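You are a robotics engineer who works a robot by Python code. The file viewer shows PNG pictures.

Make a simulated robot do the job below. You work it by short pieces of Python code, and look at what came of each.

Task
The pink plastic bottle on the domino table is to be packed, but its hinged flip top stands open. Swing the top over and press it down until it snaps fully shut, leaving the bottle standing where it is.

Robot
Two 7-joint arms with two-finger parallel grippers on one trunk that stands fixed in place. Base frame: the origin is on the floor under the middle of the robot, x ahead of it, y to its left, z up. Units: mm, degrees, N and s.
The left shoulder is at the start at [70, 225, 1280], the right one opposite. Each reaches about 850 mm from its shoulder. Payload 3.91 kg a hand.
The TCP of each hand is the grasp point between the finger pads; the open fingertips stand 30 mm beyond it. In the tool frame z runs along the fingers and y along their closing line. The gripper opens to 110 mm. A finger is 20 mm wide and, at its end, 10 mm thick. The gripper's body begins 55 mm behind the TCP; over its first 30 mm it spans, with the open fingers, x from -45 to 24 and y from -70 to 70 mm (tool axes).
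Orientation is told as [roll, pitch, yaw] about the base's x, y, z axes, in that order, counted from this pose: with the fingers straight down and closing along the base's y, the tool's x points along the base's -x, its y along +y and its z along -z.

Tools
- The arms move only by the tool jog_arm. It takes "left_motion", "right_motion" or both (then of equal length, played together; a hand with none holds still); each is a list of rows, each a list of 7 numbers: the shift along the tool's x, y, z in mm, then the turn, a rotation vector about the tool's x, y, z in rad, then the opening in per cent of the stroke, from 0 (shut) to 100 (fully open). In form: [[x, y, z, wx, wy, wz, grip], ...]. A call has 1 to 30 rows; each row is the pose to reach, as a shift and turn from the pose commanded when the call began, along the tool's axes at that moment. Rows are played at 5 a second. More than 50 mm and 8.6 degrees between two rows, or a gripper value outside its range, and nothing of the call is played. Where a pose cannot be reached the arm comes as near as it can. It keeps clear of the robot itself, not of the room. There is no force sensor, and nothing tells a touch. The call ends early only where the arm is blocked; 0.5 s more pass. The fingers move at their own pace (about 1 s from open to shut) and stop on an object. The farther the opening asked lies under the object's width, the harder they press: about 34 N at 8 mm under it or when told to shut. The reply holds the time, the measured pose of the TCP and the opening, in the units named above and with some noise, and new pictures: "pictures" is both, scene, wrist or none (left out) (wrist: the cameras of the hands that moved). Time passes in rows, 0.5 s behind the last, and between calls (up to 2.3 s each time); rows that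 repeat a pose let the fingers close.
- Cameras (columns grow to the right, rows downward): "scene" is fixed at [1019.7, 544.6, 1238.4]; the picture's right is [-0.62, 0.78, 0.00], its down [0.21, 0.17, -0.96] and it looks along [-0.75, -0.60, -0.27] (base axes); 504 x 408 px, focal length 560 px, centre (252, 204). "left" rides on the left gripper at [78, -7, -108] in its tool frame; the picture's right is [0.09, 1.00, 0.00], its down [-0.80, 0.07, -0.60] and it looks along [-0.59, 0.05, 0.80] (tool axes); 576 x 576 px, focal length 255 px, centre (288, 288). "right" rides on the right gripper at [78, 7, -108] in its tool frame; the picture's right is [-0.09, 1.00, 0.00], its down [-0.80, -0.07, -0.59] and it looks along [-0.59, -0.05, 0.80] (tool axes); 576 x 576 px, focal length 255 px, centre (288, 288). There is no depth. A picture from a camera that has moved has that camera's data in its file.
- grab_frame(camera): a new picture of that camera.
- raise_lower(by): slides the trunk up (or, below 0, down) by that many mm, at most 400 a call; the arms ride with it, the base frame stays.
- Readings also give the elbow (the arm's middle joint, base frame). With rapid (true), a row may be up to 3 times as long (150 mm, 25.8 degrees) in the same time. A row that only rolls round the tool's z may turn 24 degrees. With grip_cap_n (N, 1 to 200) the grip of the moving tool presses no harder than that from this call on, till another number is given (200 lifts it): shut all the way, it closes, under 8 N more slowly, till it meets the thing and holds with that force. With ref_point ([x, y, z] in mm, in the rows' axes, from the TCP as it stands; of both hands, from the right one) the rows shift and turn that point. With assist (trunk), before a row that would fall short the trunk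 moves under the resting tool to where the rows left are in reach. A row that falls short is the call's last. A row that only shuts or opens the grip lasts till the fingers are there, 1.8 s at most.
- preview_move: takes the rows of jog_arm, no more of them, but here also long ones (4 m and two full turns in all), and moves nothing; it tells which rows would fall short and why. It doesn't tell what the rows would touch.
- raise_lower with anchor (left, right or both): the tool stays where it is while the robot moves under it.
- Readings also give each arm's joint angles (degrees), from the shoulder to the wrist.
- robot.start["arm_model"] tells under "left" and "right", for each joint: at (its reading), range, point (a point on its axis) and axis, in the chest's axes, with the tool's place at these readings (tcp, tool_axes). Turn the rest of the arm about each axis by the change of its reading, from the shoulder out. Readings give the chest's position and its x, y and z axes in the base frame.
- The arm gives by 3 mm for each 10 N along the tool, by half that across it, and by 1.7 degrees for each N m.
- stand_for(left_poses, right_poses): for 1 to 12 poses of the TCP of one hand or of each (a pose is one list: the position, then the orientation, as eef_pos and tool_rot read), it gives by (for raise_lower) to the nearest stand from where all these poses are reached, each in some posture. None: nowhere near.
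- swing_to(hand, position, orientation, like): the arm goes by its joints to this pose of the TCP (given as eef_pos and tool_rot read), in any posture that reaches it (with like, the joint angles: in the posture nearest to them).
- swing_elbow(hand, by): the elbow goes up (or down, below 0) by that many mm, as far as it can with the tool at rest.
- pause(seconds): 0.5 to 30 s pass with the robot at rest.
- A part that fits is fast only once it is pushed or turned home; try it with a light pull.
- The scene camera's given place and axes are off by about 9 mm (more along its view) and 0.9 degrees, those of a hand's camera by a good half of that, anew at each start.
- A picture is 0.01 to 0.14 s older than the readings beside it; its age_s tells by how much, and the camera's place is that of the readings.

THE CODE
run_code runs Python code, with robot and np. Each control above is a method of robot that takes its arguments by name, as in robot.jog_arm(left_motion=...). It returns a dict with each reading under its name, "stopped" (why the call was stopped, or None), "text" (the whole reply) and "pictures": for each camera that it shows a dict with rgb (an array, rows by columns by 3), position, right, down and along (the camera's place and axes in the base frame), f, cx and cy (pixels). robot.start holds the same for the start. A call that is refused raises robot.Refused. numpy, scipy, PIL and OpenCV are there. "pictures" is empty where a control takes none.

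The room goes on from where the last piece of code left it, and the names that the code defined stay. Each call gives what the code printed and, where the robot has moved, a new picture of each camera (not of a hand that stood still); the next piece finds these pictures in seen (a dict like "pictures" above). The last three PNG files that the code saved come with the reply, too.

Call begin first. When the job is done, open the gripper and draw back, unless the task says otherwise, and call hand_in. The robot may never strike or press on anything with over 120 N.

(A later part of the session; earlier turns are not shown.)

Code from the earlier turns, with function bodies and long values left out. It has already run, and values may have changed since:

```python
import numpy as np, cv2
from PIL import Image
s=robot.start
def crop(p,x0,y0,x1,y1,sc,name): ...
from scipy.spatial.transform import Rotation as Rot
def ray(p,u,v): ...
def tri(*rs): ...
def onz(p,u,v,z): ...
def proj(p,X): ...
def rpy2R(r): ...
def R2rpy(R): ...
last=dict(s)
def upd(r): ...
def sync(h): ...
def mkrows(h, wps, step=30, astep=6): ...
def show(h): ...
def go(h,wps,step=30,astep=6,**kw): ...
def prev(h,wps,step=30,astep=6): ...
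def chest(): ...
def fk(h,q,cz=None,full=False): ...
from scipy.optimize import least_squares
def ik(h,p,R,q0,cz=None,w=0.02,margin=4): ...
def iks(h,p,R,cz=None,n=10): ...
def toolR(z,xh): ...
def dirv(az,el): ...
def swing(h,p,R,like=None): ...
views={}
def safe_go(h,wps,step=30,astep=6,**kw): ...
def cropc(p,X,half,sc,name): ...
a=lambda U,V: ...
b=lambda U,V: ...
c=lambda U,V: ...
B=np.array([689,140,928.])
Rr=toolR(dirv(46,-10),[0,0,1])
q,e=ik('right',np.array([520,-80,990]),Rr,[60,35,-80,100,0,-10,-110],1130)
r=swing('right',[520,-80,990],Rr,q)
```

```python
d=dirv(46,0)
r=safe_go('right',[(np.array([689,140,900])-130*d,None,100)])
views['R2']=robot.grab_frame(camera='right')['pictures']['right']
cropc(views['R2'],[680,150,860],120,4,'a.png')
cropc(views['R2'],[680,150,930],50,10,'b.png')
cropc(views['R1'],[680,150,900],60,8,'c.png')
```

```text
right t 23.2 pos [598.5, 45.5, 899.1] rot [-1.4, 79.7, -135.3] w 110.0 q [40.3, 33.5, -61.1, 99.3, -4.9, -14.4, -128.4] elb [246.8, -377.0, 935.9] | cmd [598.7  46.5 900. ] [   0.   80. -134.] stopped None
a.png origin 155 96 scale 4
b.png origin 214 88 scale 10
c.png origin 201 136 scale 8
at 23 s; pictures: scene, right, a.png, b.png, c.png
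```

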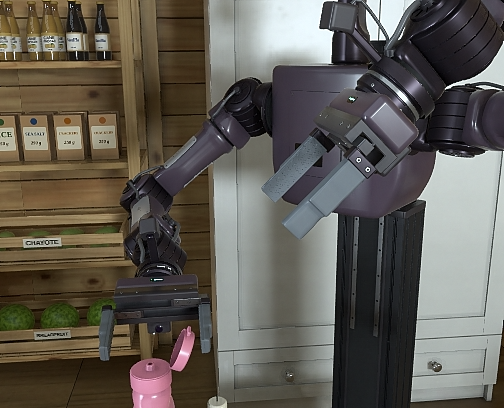

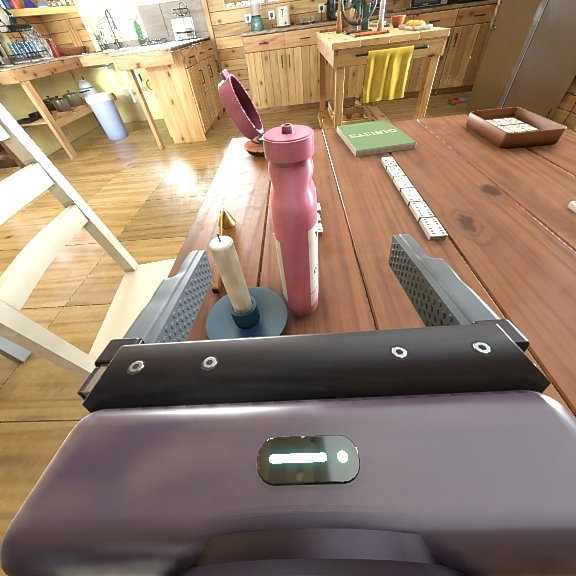

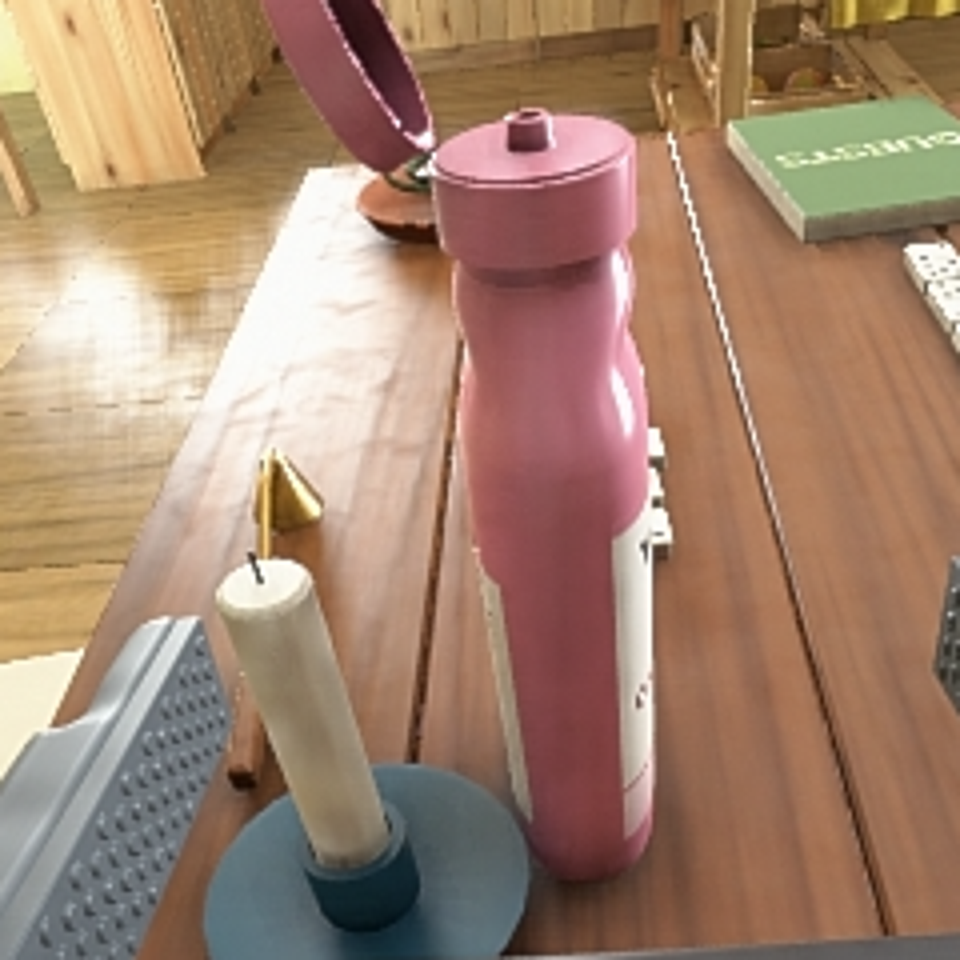

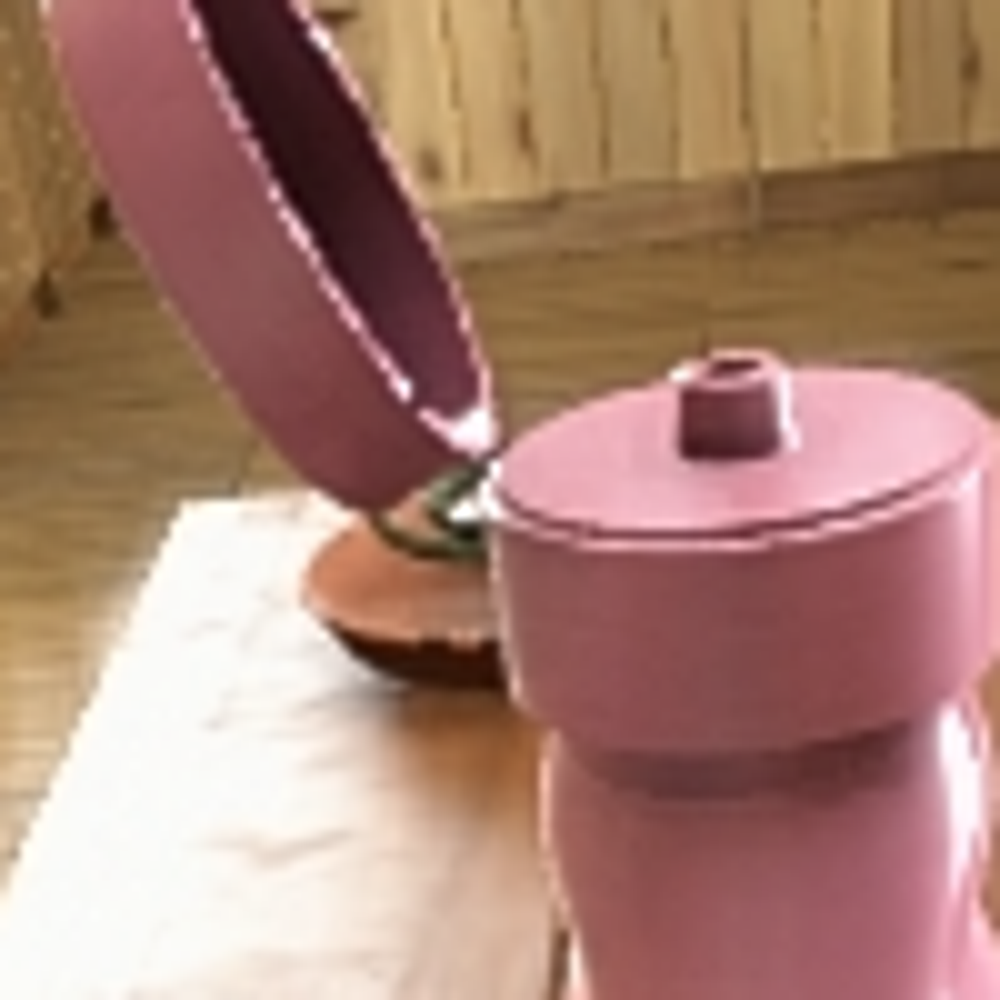

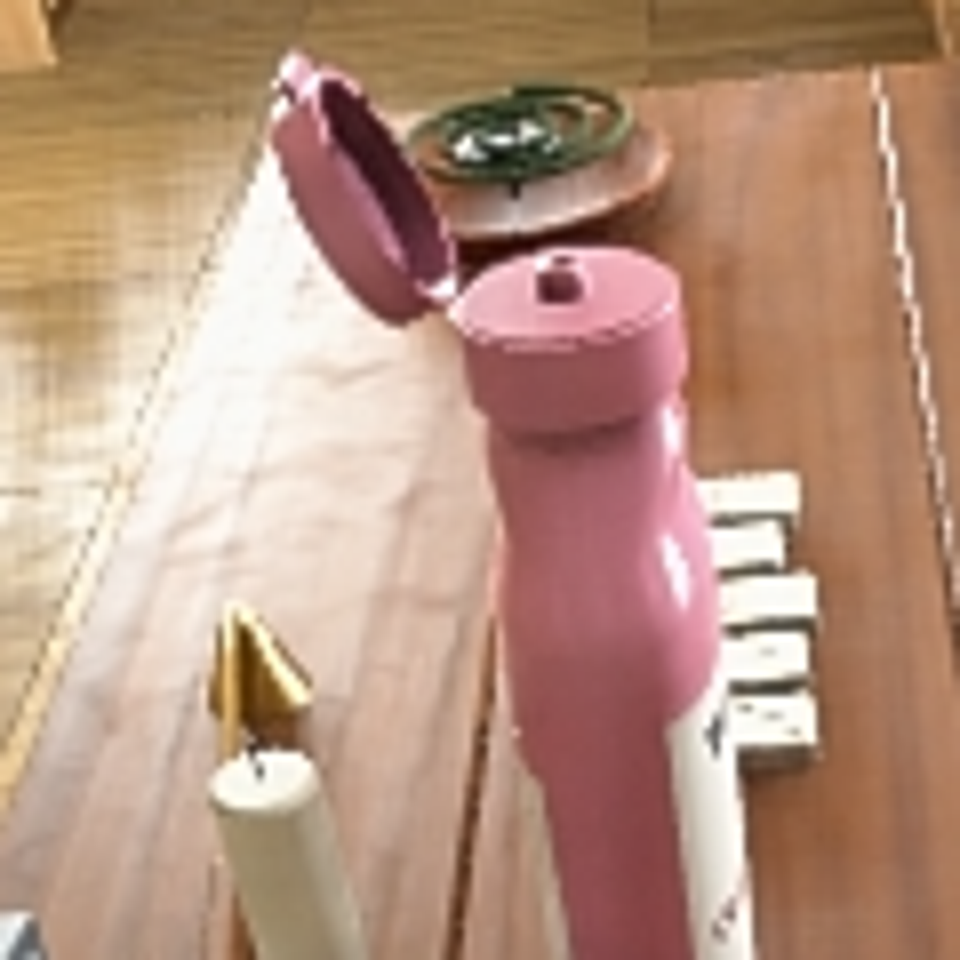

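```python
def saveC(p,x0,y0,x1,y1,sc,name):
    Image.fromarray(p['rgb']).crop((x0,y0,x1,y1)).resize(((x1-x0)*sc,(y1-y0)*sc),Image.BICUBIC).save(name)
saveC(views['L2'],150,220,440,340,4,'a.png')
saveC(views['R2'],150,220,440,340,4,'b.png')
saveC(views['R2'],200,55,330,175,8,'c.png')
nom={'left':dict(position=np.array([78,-7,-108.]),right=np.array([0.087,0.9962,0]),down=np.array([-0.80,0.07,-0.5949]),along=np.array([-0.5928,0.0519,0.8038]),f=255.2,cx=288,cy=288),
'right':dict(position=np.array([78,7,-108.]),right=np.array([-0.088,0.996,0]),down=np.array([-0.801,-0.071,-0.5935]),along=np.array([-0.5912,-0.052,0.8048]),f=255.2,cx=288,cy=288)}
for h in nom:
    print(h,[ (x,y,proj(nom[h],[x,y,30]).round(1)) for y in(-55,55) for x in (10,-10)])
```

```text
left [(10, -55, array([195.8, 234.7])), (-10, -55, array([199.8, 264.1])), (10, 55, array([380.3, 249.4])), (-10, 55, array([371. , 276.7]))]
right [(10, -55, array([195.9, 250. ])), (-10, -55, array([205.1, 277.2])), (10, 55, array([380.3, 235.1])), (-10, 55, array([376.3, 264.4]))]
at 23 s; pictures: a.png, b.png, c.png
```

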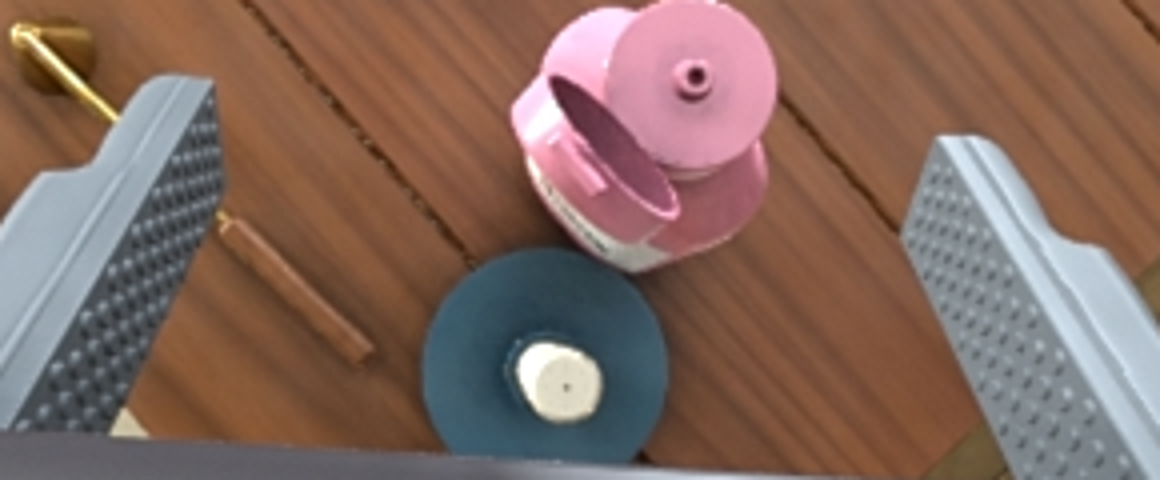

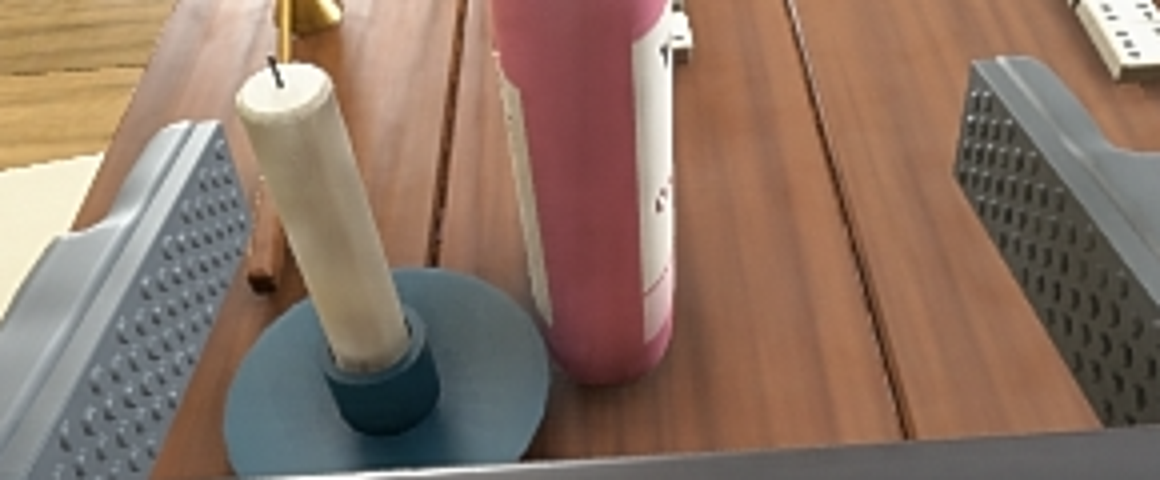

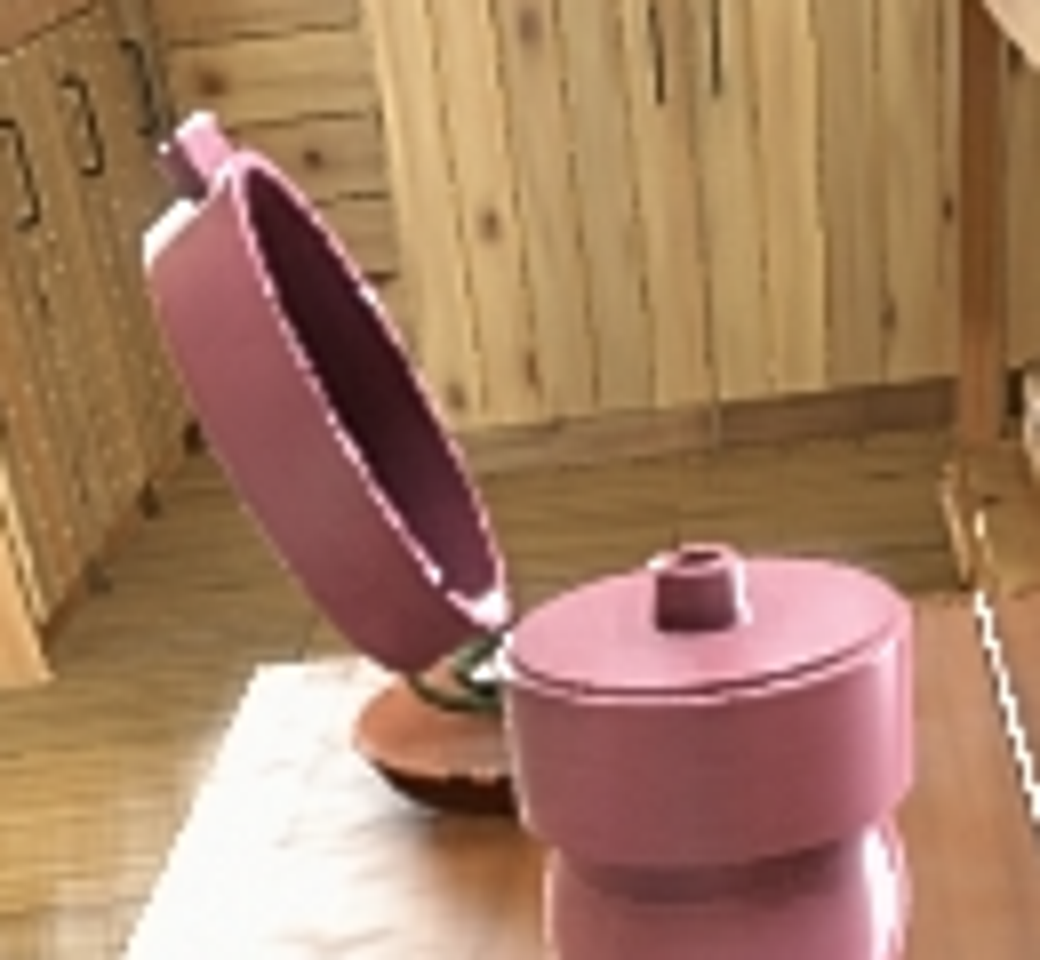

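```python
obs={'nozzle':[('L1',257+567/8,224+353/8),('L2',233+728/8,190+391/8),('L4',240+517/8,158+335/8),('R1',201+562/8,136+262/8),('R2',214+732/10,88+367/10),('S0',100+301/6,300+383/6)],
'candle':[('L1',257+371/8,224+780/8),('L2',150+566/4,220+387/4),('L4',240+648/8,158+851/8),('R1',201+261/8,136+778/8),('R2',155+260/4,96+583/4),('S0',100+703/6,300+606/6),('R0',350+415/4,150+316/4)],
'corner':[('L0',201,96),('R0',446,73)],
'tab':[('L2',233+487/8,190+575/8),('L1',257+410/8,224+503/8),('S0',100+535/6,300+165/6),('R2',200+186/8,55+134/8),('L4',240+534/8,158+480/8)],
'snuf':[('L0',130+703/4,150+508/4),('R0',350+672/4,150+411/4),('L2',150+22/4,220+33/4),('R2',155+272/4,96+450/4),('R1',201+234/8,136+602/8)]}
fobs={'L':[([9,-55.1,30],203.5,240.25),([-9,-55.1,30],206.5,266.8),([9,55.1,30],384.5,254.2),([-9,55.1,30],375.2,279)],
'R':[([9,-55,30],205,250.7),([-9,-55,30],213.2,275.5),([9,55,30],393.2,235.5),([-9,55,30],388.5,263)]}
def corr(p,e):
    A=np.c_[p['right'],p['down'],p['along']]
    A2=A@Rot.from_rotvec(e[3:]).as_matrix()
    q=dict(p);q['position']=np.array(p['position'])+A@e[:3];q['right'],q['down'],q['along']=A2.T;return q
names=list(obs)
def unpack(x): return {k:x[6*i:6*i+6] for i,k in enumerate('LRS')},{n:x[18+3*i:21+3*i] for i,n in enumerate(names)}
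def res(x):
    E,X=unpack(x);r=[]
    for n in names:
        for v,u,w in obs[n]: r+=list((proj(corr(views[v],E[v[0]]),X[n])-[u,w])/(1.2 if n in('tab','snuf','corner') else 0.6))
    for k,h in(('L','left'),('R','right')):
        for Pt,u,w in fobs[k]: r+=list((proj(corr(nom[h],E[k]),Pt)-[u,w])/1.2)
    for k,sg in(('L',.6),('R',.6),('S',1)): r+=list(E[k][:3]/(6*sg))+list(E[k][3:]/np.radians(.6*sg))
    return np.array(r)
x0=np.r_[np.zeros(18),np.concatenate([tri(*[ray(views[v],u,w) for v,u,w in obs[n]])[0] for n in names])]
sol=least_squares(res,x0);E,X=unpack(sol.x)
for k in E: print(k,E[k][:3].round(1),np.degrees(E[k][3:]).round(2))
for n in X: print(n,X[n].round(1))
print(sol.fun.round(1))
C=lambda p,k:corr(p,E[k])
```

```text
L [-3.5 -2.  -2.1] [-0.05 -0.02 -0.04]
R [-5.  -0.6  2.3] [-0.16 -0.31 -0.2 ]
S [-2.2  0.3  6.4] [ 0.73 -0.47  0.29]
nozzle [691.  143.7 936.8]
candle [615.1 162.4 861.8]
corner [417.9 160.9 728.9]
tab [661.7 171.8 972.1]
snuf [730.1 371.7 769.4]
[ 0.7 -0.8 -0.8  0.5  0.1  0.3 -1.   1.1  1.  -0.7  0.2 -0.1  0.  -0.8
 -0.3  0.3 -0.4  0.7 -0.7  0.5  1.  -0.5 -0.5 -0.7  0.  -1.2  0.  -0.1
  0.   0.1 -0.1  0.4  0.8 -0.1  0.5  1.3  0.  -0.6  0.1 -0.2  0.1  0.1
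  0.2  0.7  0.   0.5  0.2 -0.2 -0.   0.7 -0.3 -0.1 -0.2 -0.7  0.1  0.3
  0.7 -0.4  0.   0.2 -0.2  0.2 -0.9  0.7 -0.8  0.2 -1.  -0.6 -0.6 -0.1
 -0.  -0.1 -1.4 -0.2  0.6 -0.5 -0.9 -0.5 -0.4  0.1  1.1  1.2 -0.8  0.5]
at 23 s; pictures: none, as the robot has not moved
```

```python
Bc=np.array([691,143.7,0]);F=dirv(-44,0);Dd=dirv(46,0);Z=np.array([0,0,1.])
def rect(p,O,e1,e2,r1,r2,sc,name,grid=10,pts=()):
    a=np.arange(r1[0],r1[1],1/sc);b=np.arange(r2[1],r2[0],-1/sc)
    A,Bm=np.meshgrid(a,b);Xs=O+A[...,None]*e1+Bm[...,None]*e2
    uv=proj(p,Xs.reshape(-1,3)).reshape(*A.shape,2).astype(np.float32)-0.5
    im=cv2.remap(p['rgb'],uv[...,0],uv[...,1],cv2.INTER_CUBIC);ov=im.copy()
    for g in range(int(np.ceil(r1[0]/grid))*grid,int(r1[1]),grid):
        x=int((g-r1[0])*sc);cv2.line(ov,(x,0),(x,im.shape[0]),(0,255,255),1);cv2.putText(im,str(g),(x+2,12),0,.4,(255,255,0),1);cv2.putText(ov,str(g),(x+2,12),0,.4,(255,255,0),1)
    for g in range(int(np.ceil(r2[0]/grid))*grid,int(r2[1]),grid):
        y=int((r2[1]-g)*sc);cv2.line(ov,(0,y),(im.shape[1],y),(0,255,255),1);cv2.putText(im,str(g),(2,y-2),0,.4,(255,255,0),1);cv2.putText(ov,str(g),(2,y-2),0,.4,(255,255,0),1)
    im=cv2.addWeighted(im,.7,ov,.3,0)
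    for x,y in pts: cv2.circle(im,(int((x-r1[0])*sc),int((r2[1]-y)*sc)),2,(0,255,0),-1)
    Image.fromarray(im).save(name)
rect(C(views['R2'],'R'),Bc,F,Z,(-90,60),(720,990),4,'a.png')
rect(C(views['R2'],'R'),Bc,F,Z,(-60,40),(900,990),10,'b.png')
rect(C(views['L1'],'L'),Bc+[0,0,860],F,Dd,(-90,60),(-70,70),6,'c.png')
print((X['candle']-Bc)@np.c_[F,Dd,Z])
```

```text
[-67.58440195 -39.2476655  861.79711061]
at 23 s; pictures: a.png, b.png, c.png
```

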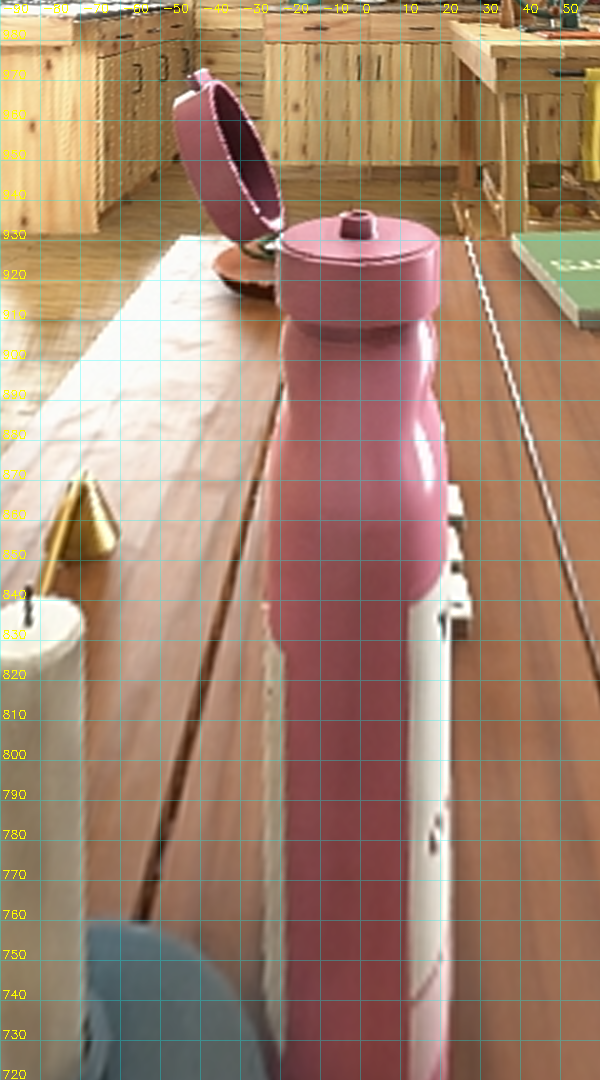

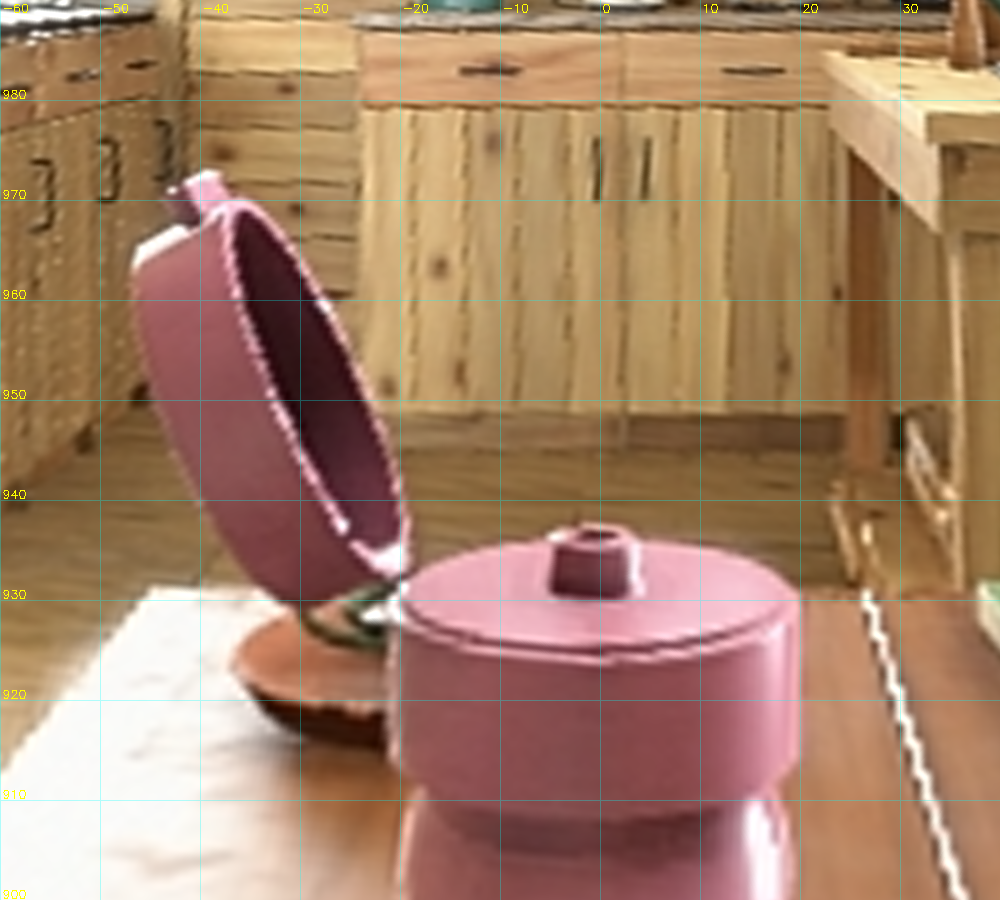

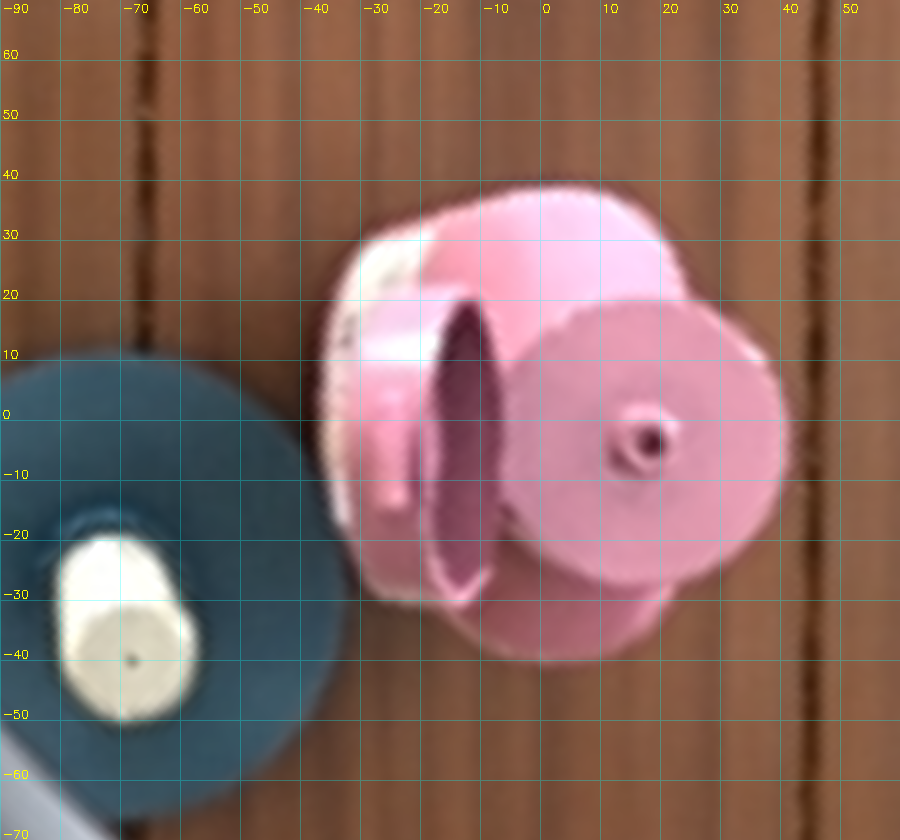

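```python
def W(f,d,z): return Bc+F*f+Dd*d+Z*z
def loc(p): return ((np.array(p)-Bc)@np.c_[F,Dd,Z]).round(1)
Rg=toolR(dirv(46,-6),[0,0,1])
r=safe_go('right',[(W(-0.5,-125,890),Rg,60),(W(-0.5,-95,861),Rg,60),(None,None,60)],step=20)
print(loc(last['right_eef_pos']))
views['R3']=robot.grab_frame(camera='right')['pictures']['right']
rect(C(views['R3'],'R'),Bc,F,Z,(-90,60),(780,990),5,'a.png')
```

```text
right t 24.6 pos [624.6, 77.3, 862.6] rot [2.5, 84.0, -131.4] w 66.4 q [39.7, 24.3, -64.3, 85.5, 2.6, -5.6, -134.4] elb [256.2, -331.1, 917.5] | cmd [624.6  75.7 861. ] [   0.   84. -134.] stopped None
[ -1.6 -93.9 862.6]
at 25 s; pictures: scene, right, a.png
```

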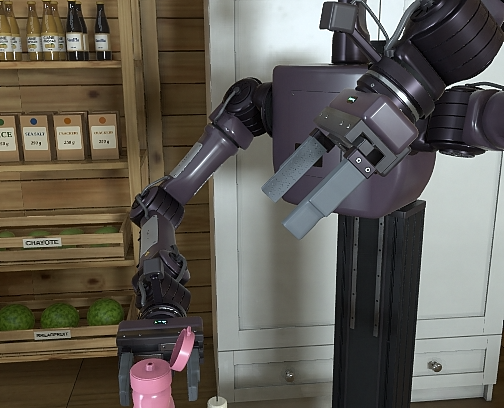

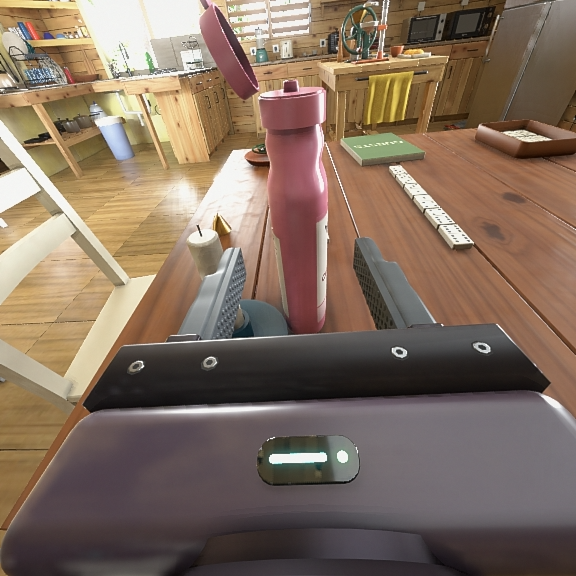

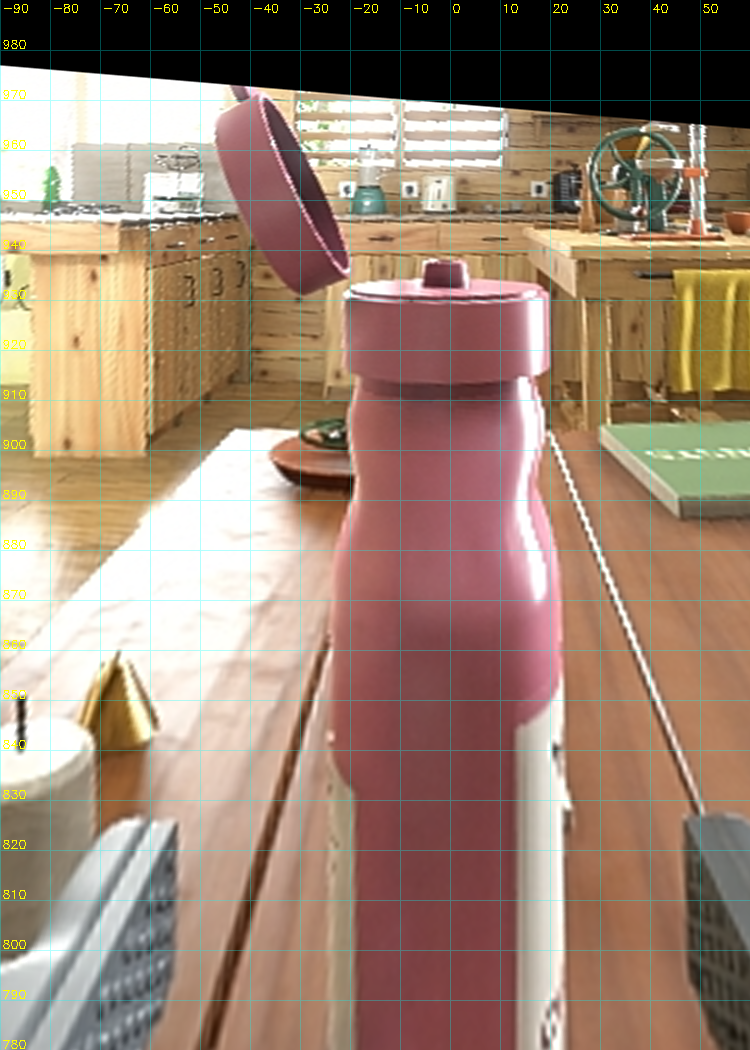

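```python
r=safe_go('right',[(W(-0.3,-55,858),Rg,60),(None,None,60)],step=10)
print(loc(last['right_eef_pos']))
p=robot.grab_frame(camera='left')['pictures']['left']
rect(C(p,'L'),Bc+[0,0,862],F,Dd,(-100,70),(-130,60),5,'a.png')
```

```text
right t 26.0 pos [652.3, 105.3, 859.1] rot [2.5, 84.0, -131.4] w 66.4 q [43.2, 17.3, -64.8, 75.7, 1.8, -3.6, -134.5] elb [276.0, -298.1, 921.6] | cmd [652.6 104.3 858. ] [   0.   84. -134.] stopped None
[ -1.2 -54.5 859.1]
at 26 s; pictures: scene, right, a.png
```

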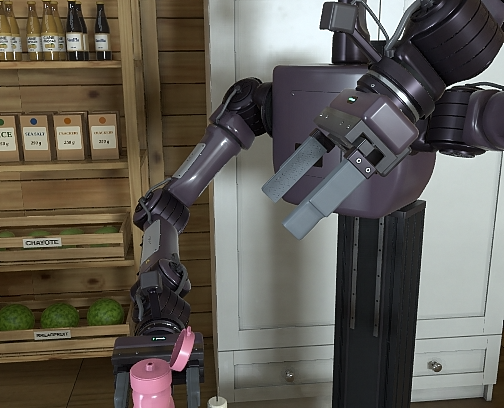

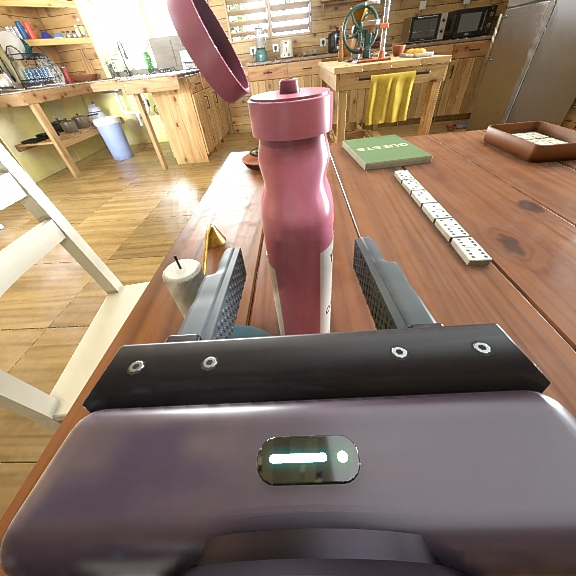

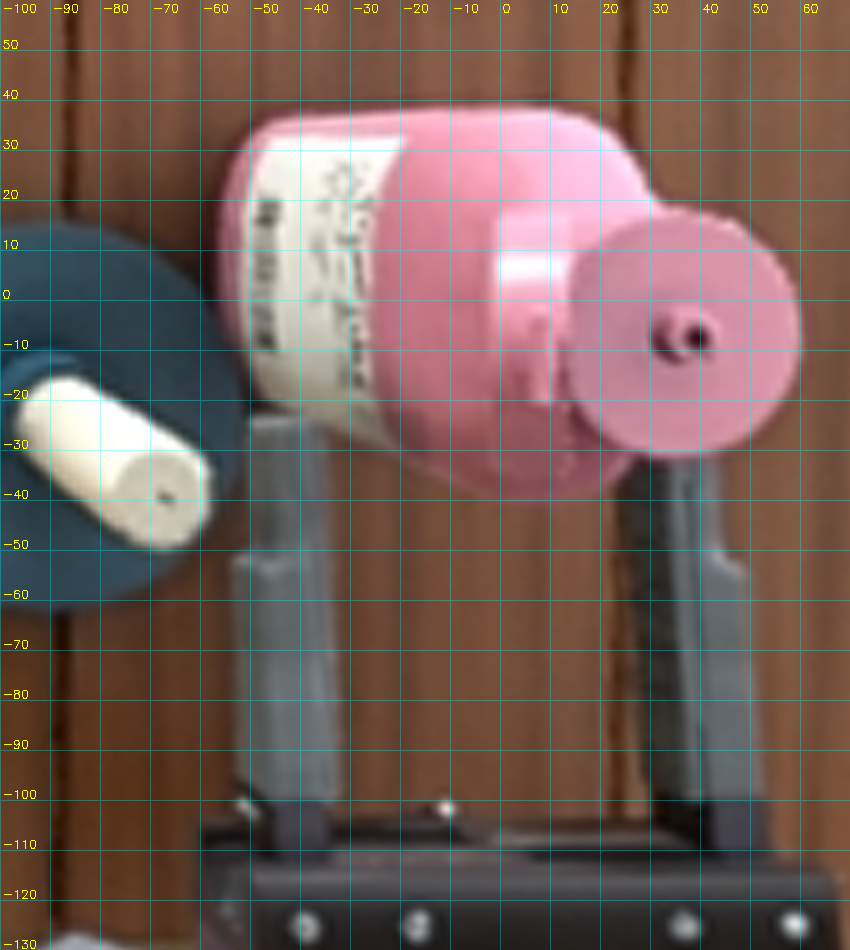

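```python
r=safe_go('right',[(W(-0.3,-13,854),Rg,60),(None,None,60)],step=8)
print(loc(last['right_eef_pos']))
p=robot.grab_frame(camera='left')['pictures']['left']
rect(C(p,'L'),Bc+[0,0,862],F,Dd,(-100,70),(-130,60),5,'a.png')
views['R4']=robot.grab_frame(camera='right')['pictures']['right']
rect(C(views['R4'],'R'),Bc,F,Z,(-60,60),(820,970),6,'b.png')
```

```text
right t 27.9 pos [680.0, 134.3, 853.0] rot [2.5, 84.0, -131.4] w 66.4 q [46.9, 9.2, -65.5, 63.5, 1.8, -0.3, -134.6] elb [293.2, -256.0, 930.9] | cmd [681.8 134.6 854. ] [   0.   84. -134.] stopped None
[ -1.4 -14.4 853. ]
at 28 s; pictures: scene, right, a.png, b.png
```

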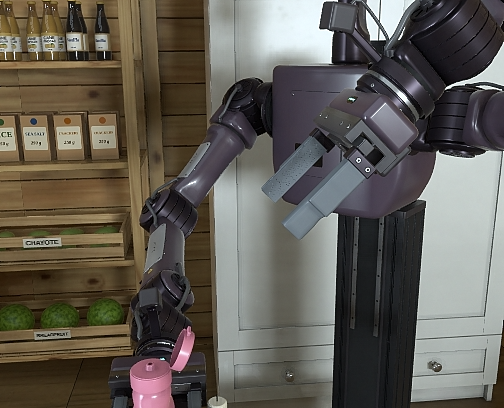

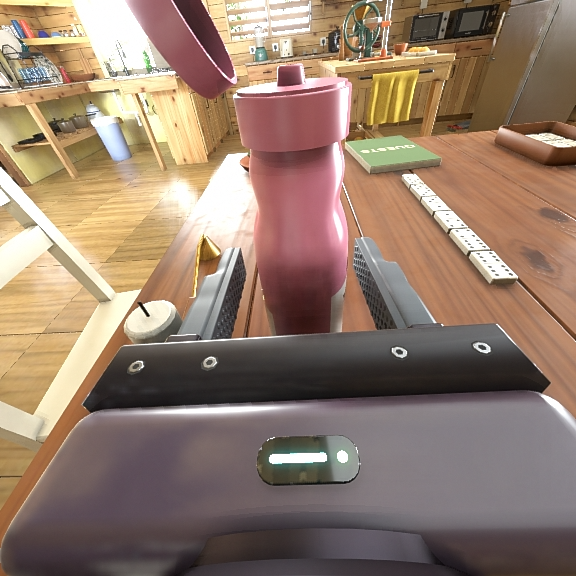

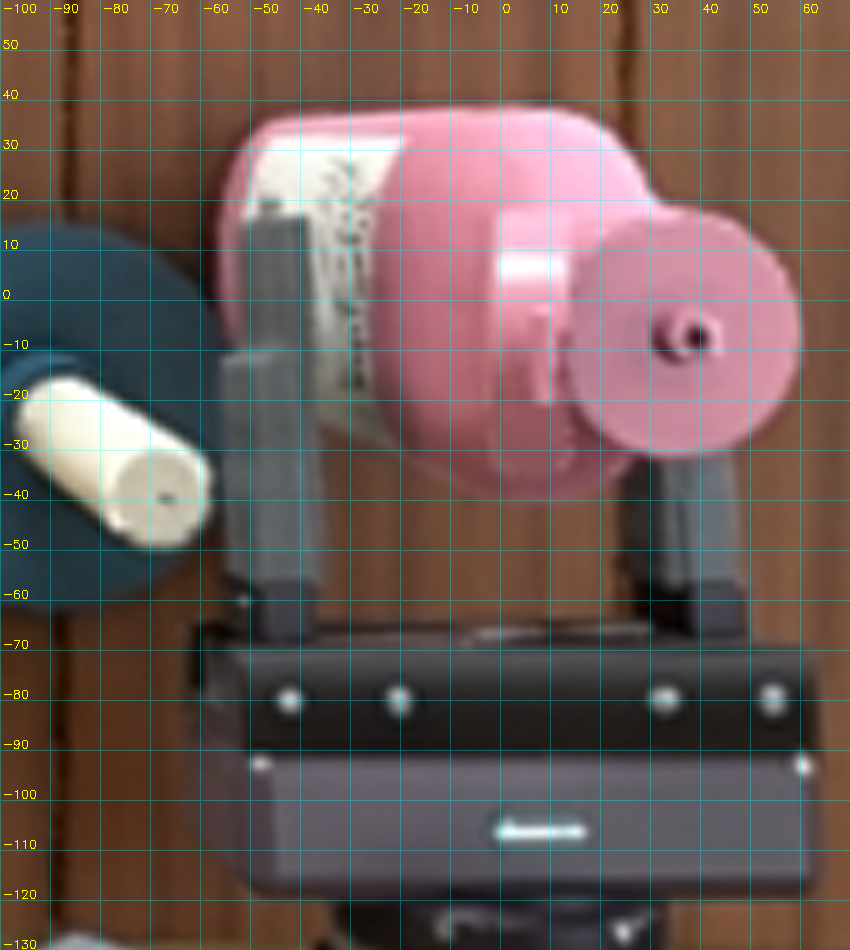

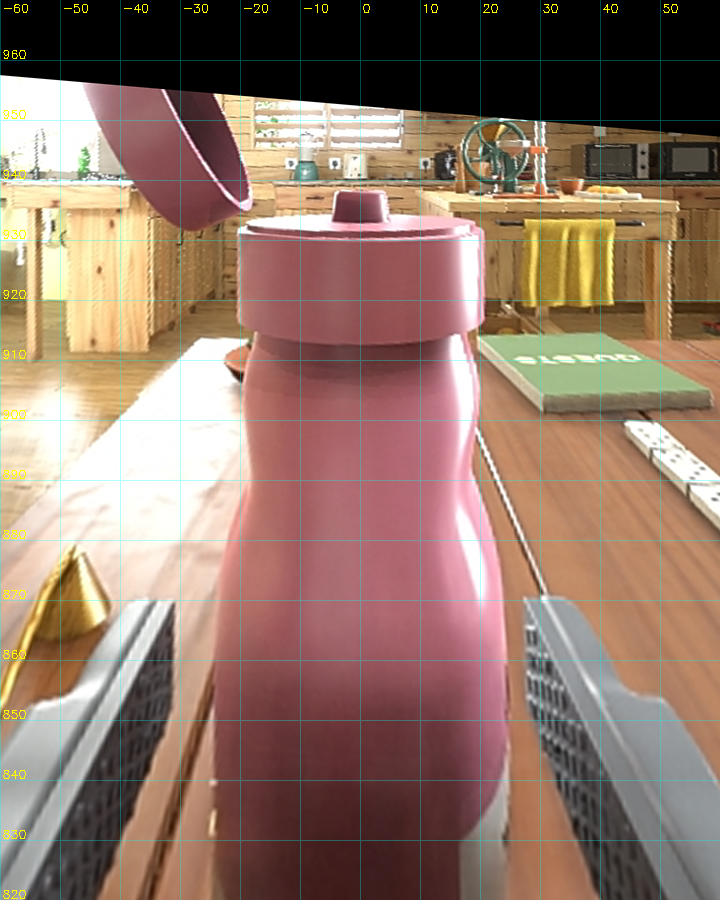

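```python
r=safe_go('right',[(W(1.5,-12,854),Rg,60),(None,None,52),(None,None,52)],step=8)
print(loc(last['right_eef_pos']))
r=go('right',[(None,None,0)]*8,grip_cap_n=7)
print(loc(last['right_eef_pos']))
views['R5']=robot.grab_frame(camera='right')['pictures']['right']
rect(C(views['R5'],'R'),Bc,F,Z,(-60,60),(820,970),6,'b.png')
```

```text
right t 29.4 pos [683.9, 133.8, 854.3] rot [2.3, 83.8, -131.5] w 57.3 q [47.2, 9.1, -65.4, 63.2, 1.4, -0.2, -134.4] elb [293.5, -253.4, 933.0] | cmd [683.7 134.  854. ] [   0.   84. -134.] stopped None
[  1.8 -12.1 854.3]
right t 32.6 pos [683.7, 134.4, 854.9] rot [-1.9, 84.0, -135.7] w 43.2 q [47.2, 9.0, -65.3, 63.0, 1.3, 0.0, -134.1] elb [294.6, -253.2, 930.8] | cmd [683.7 134.  854. ] [   0.   84. -134.] stopped None
[  1.2 -11.8 854.9]
at 33 s; pictures: scene, right, b.png
```

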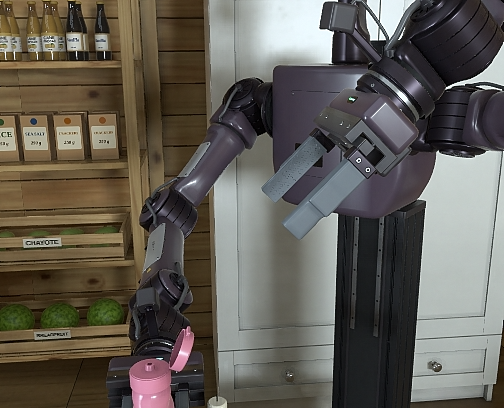

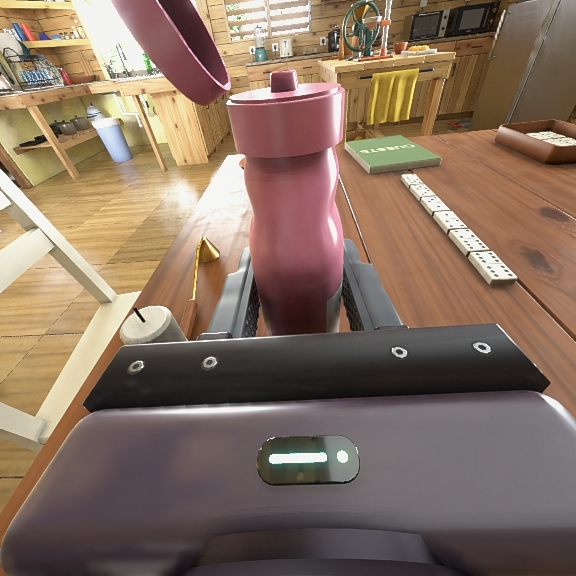

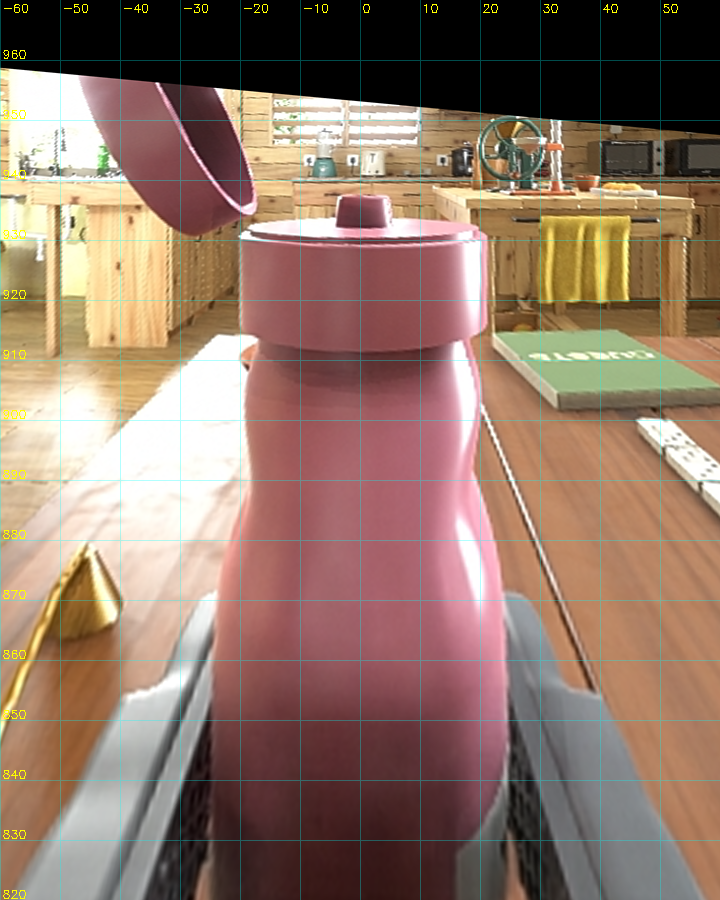

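```python
Rl=toolR(dirv(-44,-60),[0,0,1])
def tipP(f,z,d=0,R=None):
    R=Rl if R is None else R
    return W(f,d,z)-30*R[:,2]
def tipnow():
    return loc(np.array(last['left_eef_pos'])+30*rpy2R(last['left_tool_rot'])[:,2])
r=safe_go('left',[(tipP(-90,1020),Rl,0),(None,None,0),(None,None,0),(None,None,0),(tipP(-75,975),Rl,0)],step=20)
print(tipnow())
r=safe_go('left',[(tipP(-66,953),Rl,0),(None,None,0)],step=8)
print(tipnow())
def look(tag=None):
    pr=robot.grab_frame(camera='right')['pictures']['right'];ps=robot.grab_frame(camera='scene')['pictures']['scene'];pl=robot.grab_frame(camera='left')['pictures']['left']
    rect(C(pr,'R'),Bc,F,Z,(-70,40),(900,962),9,'a.png')
    rect(C(ps,'S'),Bc,F,Z,(-90,50),(890,1010),6,'b.png')
    cropc(C(pl,'L'),W(-15,0,940),70,6,'c.png')
    if tag: views['R'+tag]=pr;views['S'+tag]=ps;views['L'+tag]=pl
look('a')
```

```text
left t 35.3 pos [629.0, 206.5, 1000.3] rot [0.0, 30.1, 135.8] w 0.0 q [106.6, 48.0, -95.2, 84.0, -67.7, 13.3, -93.1] elb [274.9, 433.0, 1187.3] | cmd [ 626.3  206.2 1001. ] [ -0.  30. 136.] stopped None
[-73.2   2.1 974.3]
left t 36.2 pos [633.6, 199.2, 978.6] rot [0.0, 30.1, 135.9] w 0.0 q [104.1, 47.2, -95.6, 83.7, -65.2, 11.8, -93.0] elb [280.8, 429.7, 1180.7] | cmd [632.7 200.  979. ] [ -0.  30. 136.] stopped None
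[-64.8   0.  952.6]
c.png origin 228 108 scale 6
at 36 s; pictures: scene, left, a.png, b.png, c.png
```

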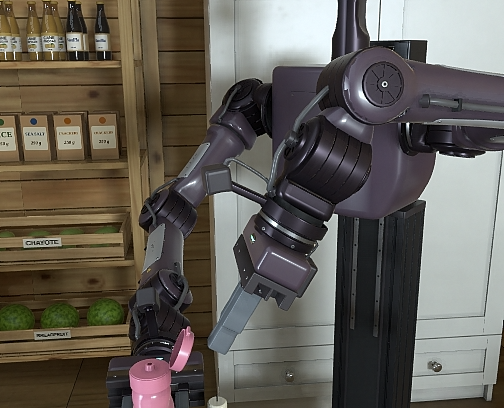

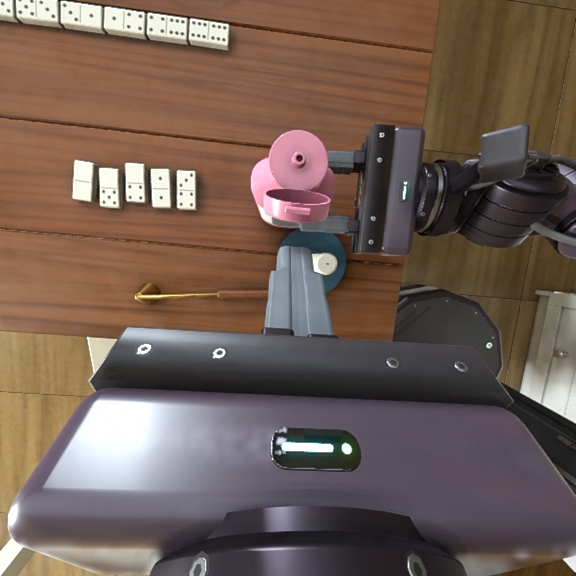

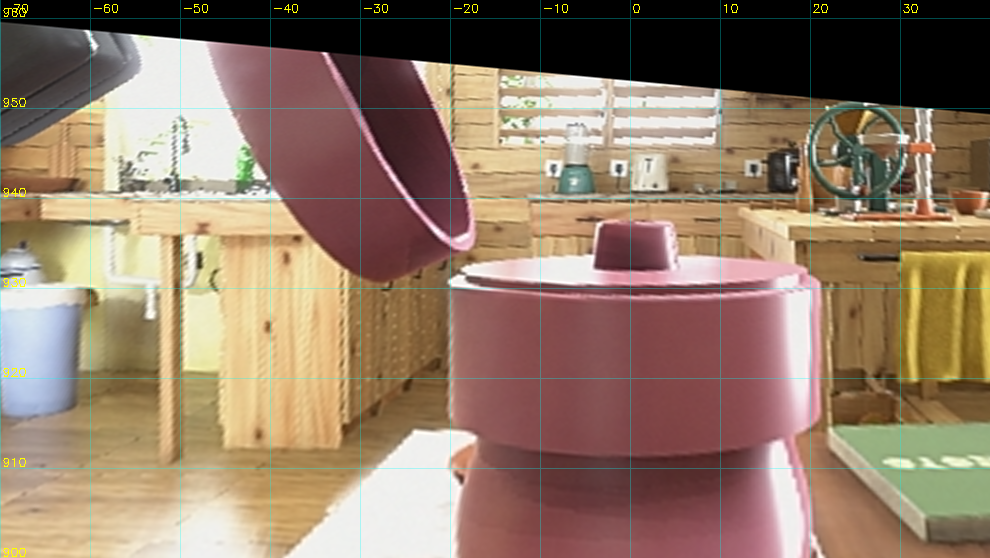

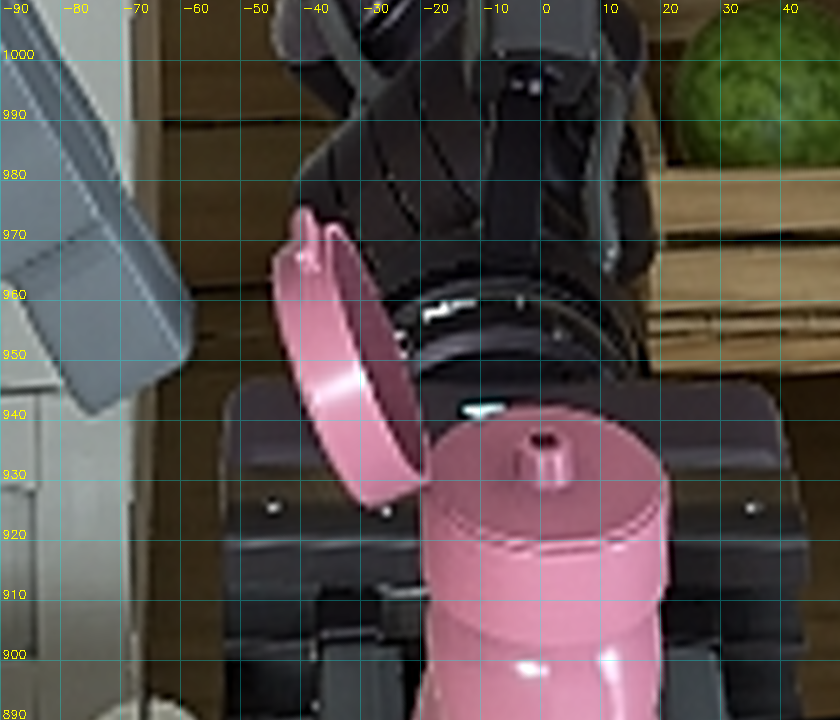

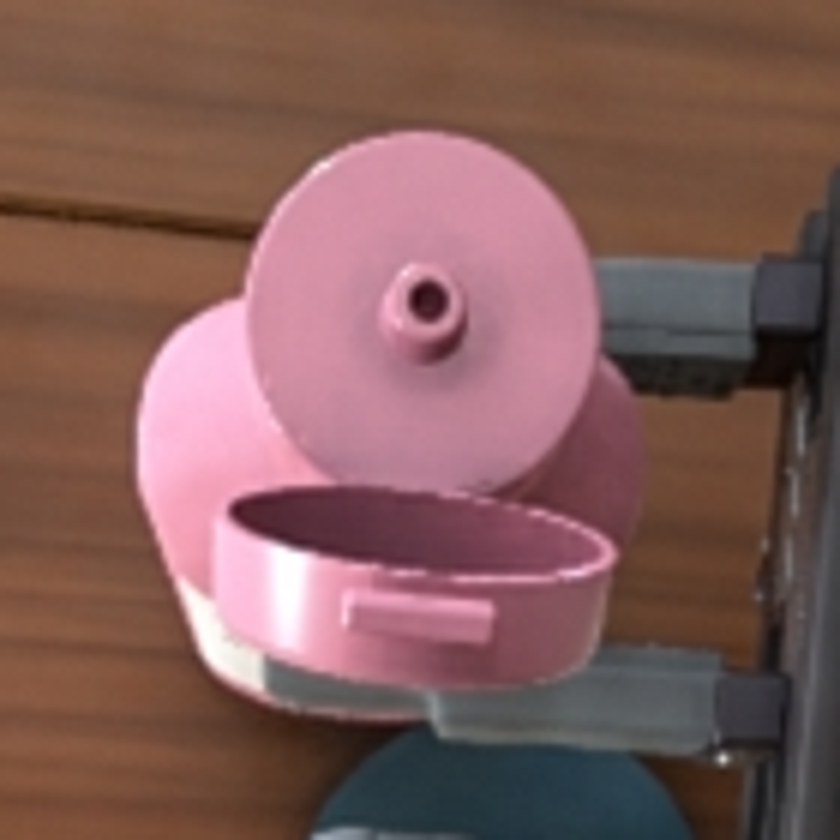

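```python
H=np.array([-20.3,933.0])
def T(th,s_=24,extra=0):
    t=np.radians(th);u=np.array([np.cos(t),np.sin(t)]);n=np.array([-np.sin(t),np.cos(t)])
    return H+s_*u+(9+extra+9*abs(np.sin(t-np.radians(30))))*n
w=[(tipP(-58,952,-1),None,0),(tipP(-52,951,-1),None,0)]+[(tipP(*T(th),-1),None,0) for th in np.arange(112,54,-5.2)]
print([T(th).round(1) for th in np.arange(112,54,-5.2)])
r=safe_go('left',w,step=10)
print(tipnow());look('b')
```

```text
[array([-45.9, 948.5]), array([-44.2, 950.8]), array([-42.3, 953. ]), array([-40.1, 954.9]), array([-37.7, 956.6]), array([-35. , 958.1]), array([-32.2, 959.2]), array([-29.3, 960.1]), array([-26.2, 960.6]), array([-23.1, 960.7]), array([-20. , 960.5]), array([-16.9, 960. ])]
left t 39.3 pos [669.1, 165.7, 987.9] rot [0.0, 30.1, 135.8] w 0.0 q [104.1, 37.1, -96.0, 72.6, -65.2, 13.3, -93.6] elb [316.4, 390.7, 1188.7] | cmd [667.4 165.1 986. ] [ -0.  30. 136.] stopped None
[-1.600e+01  6.000e-01  9.619e+02]
c.png origin 220 186 scale 6
at 39 s; pictures: scene, left, a.png, b.png, c.png
```

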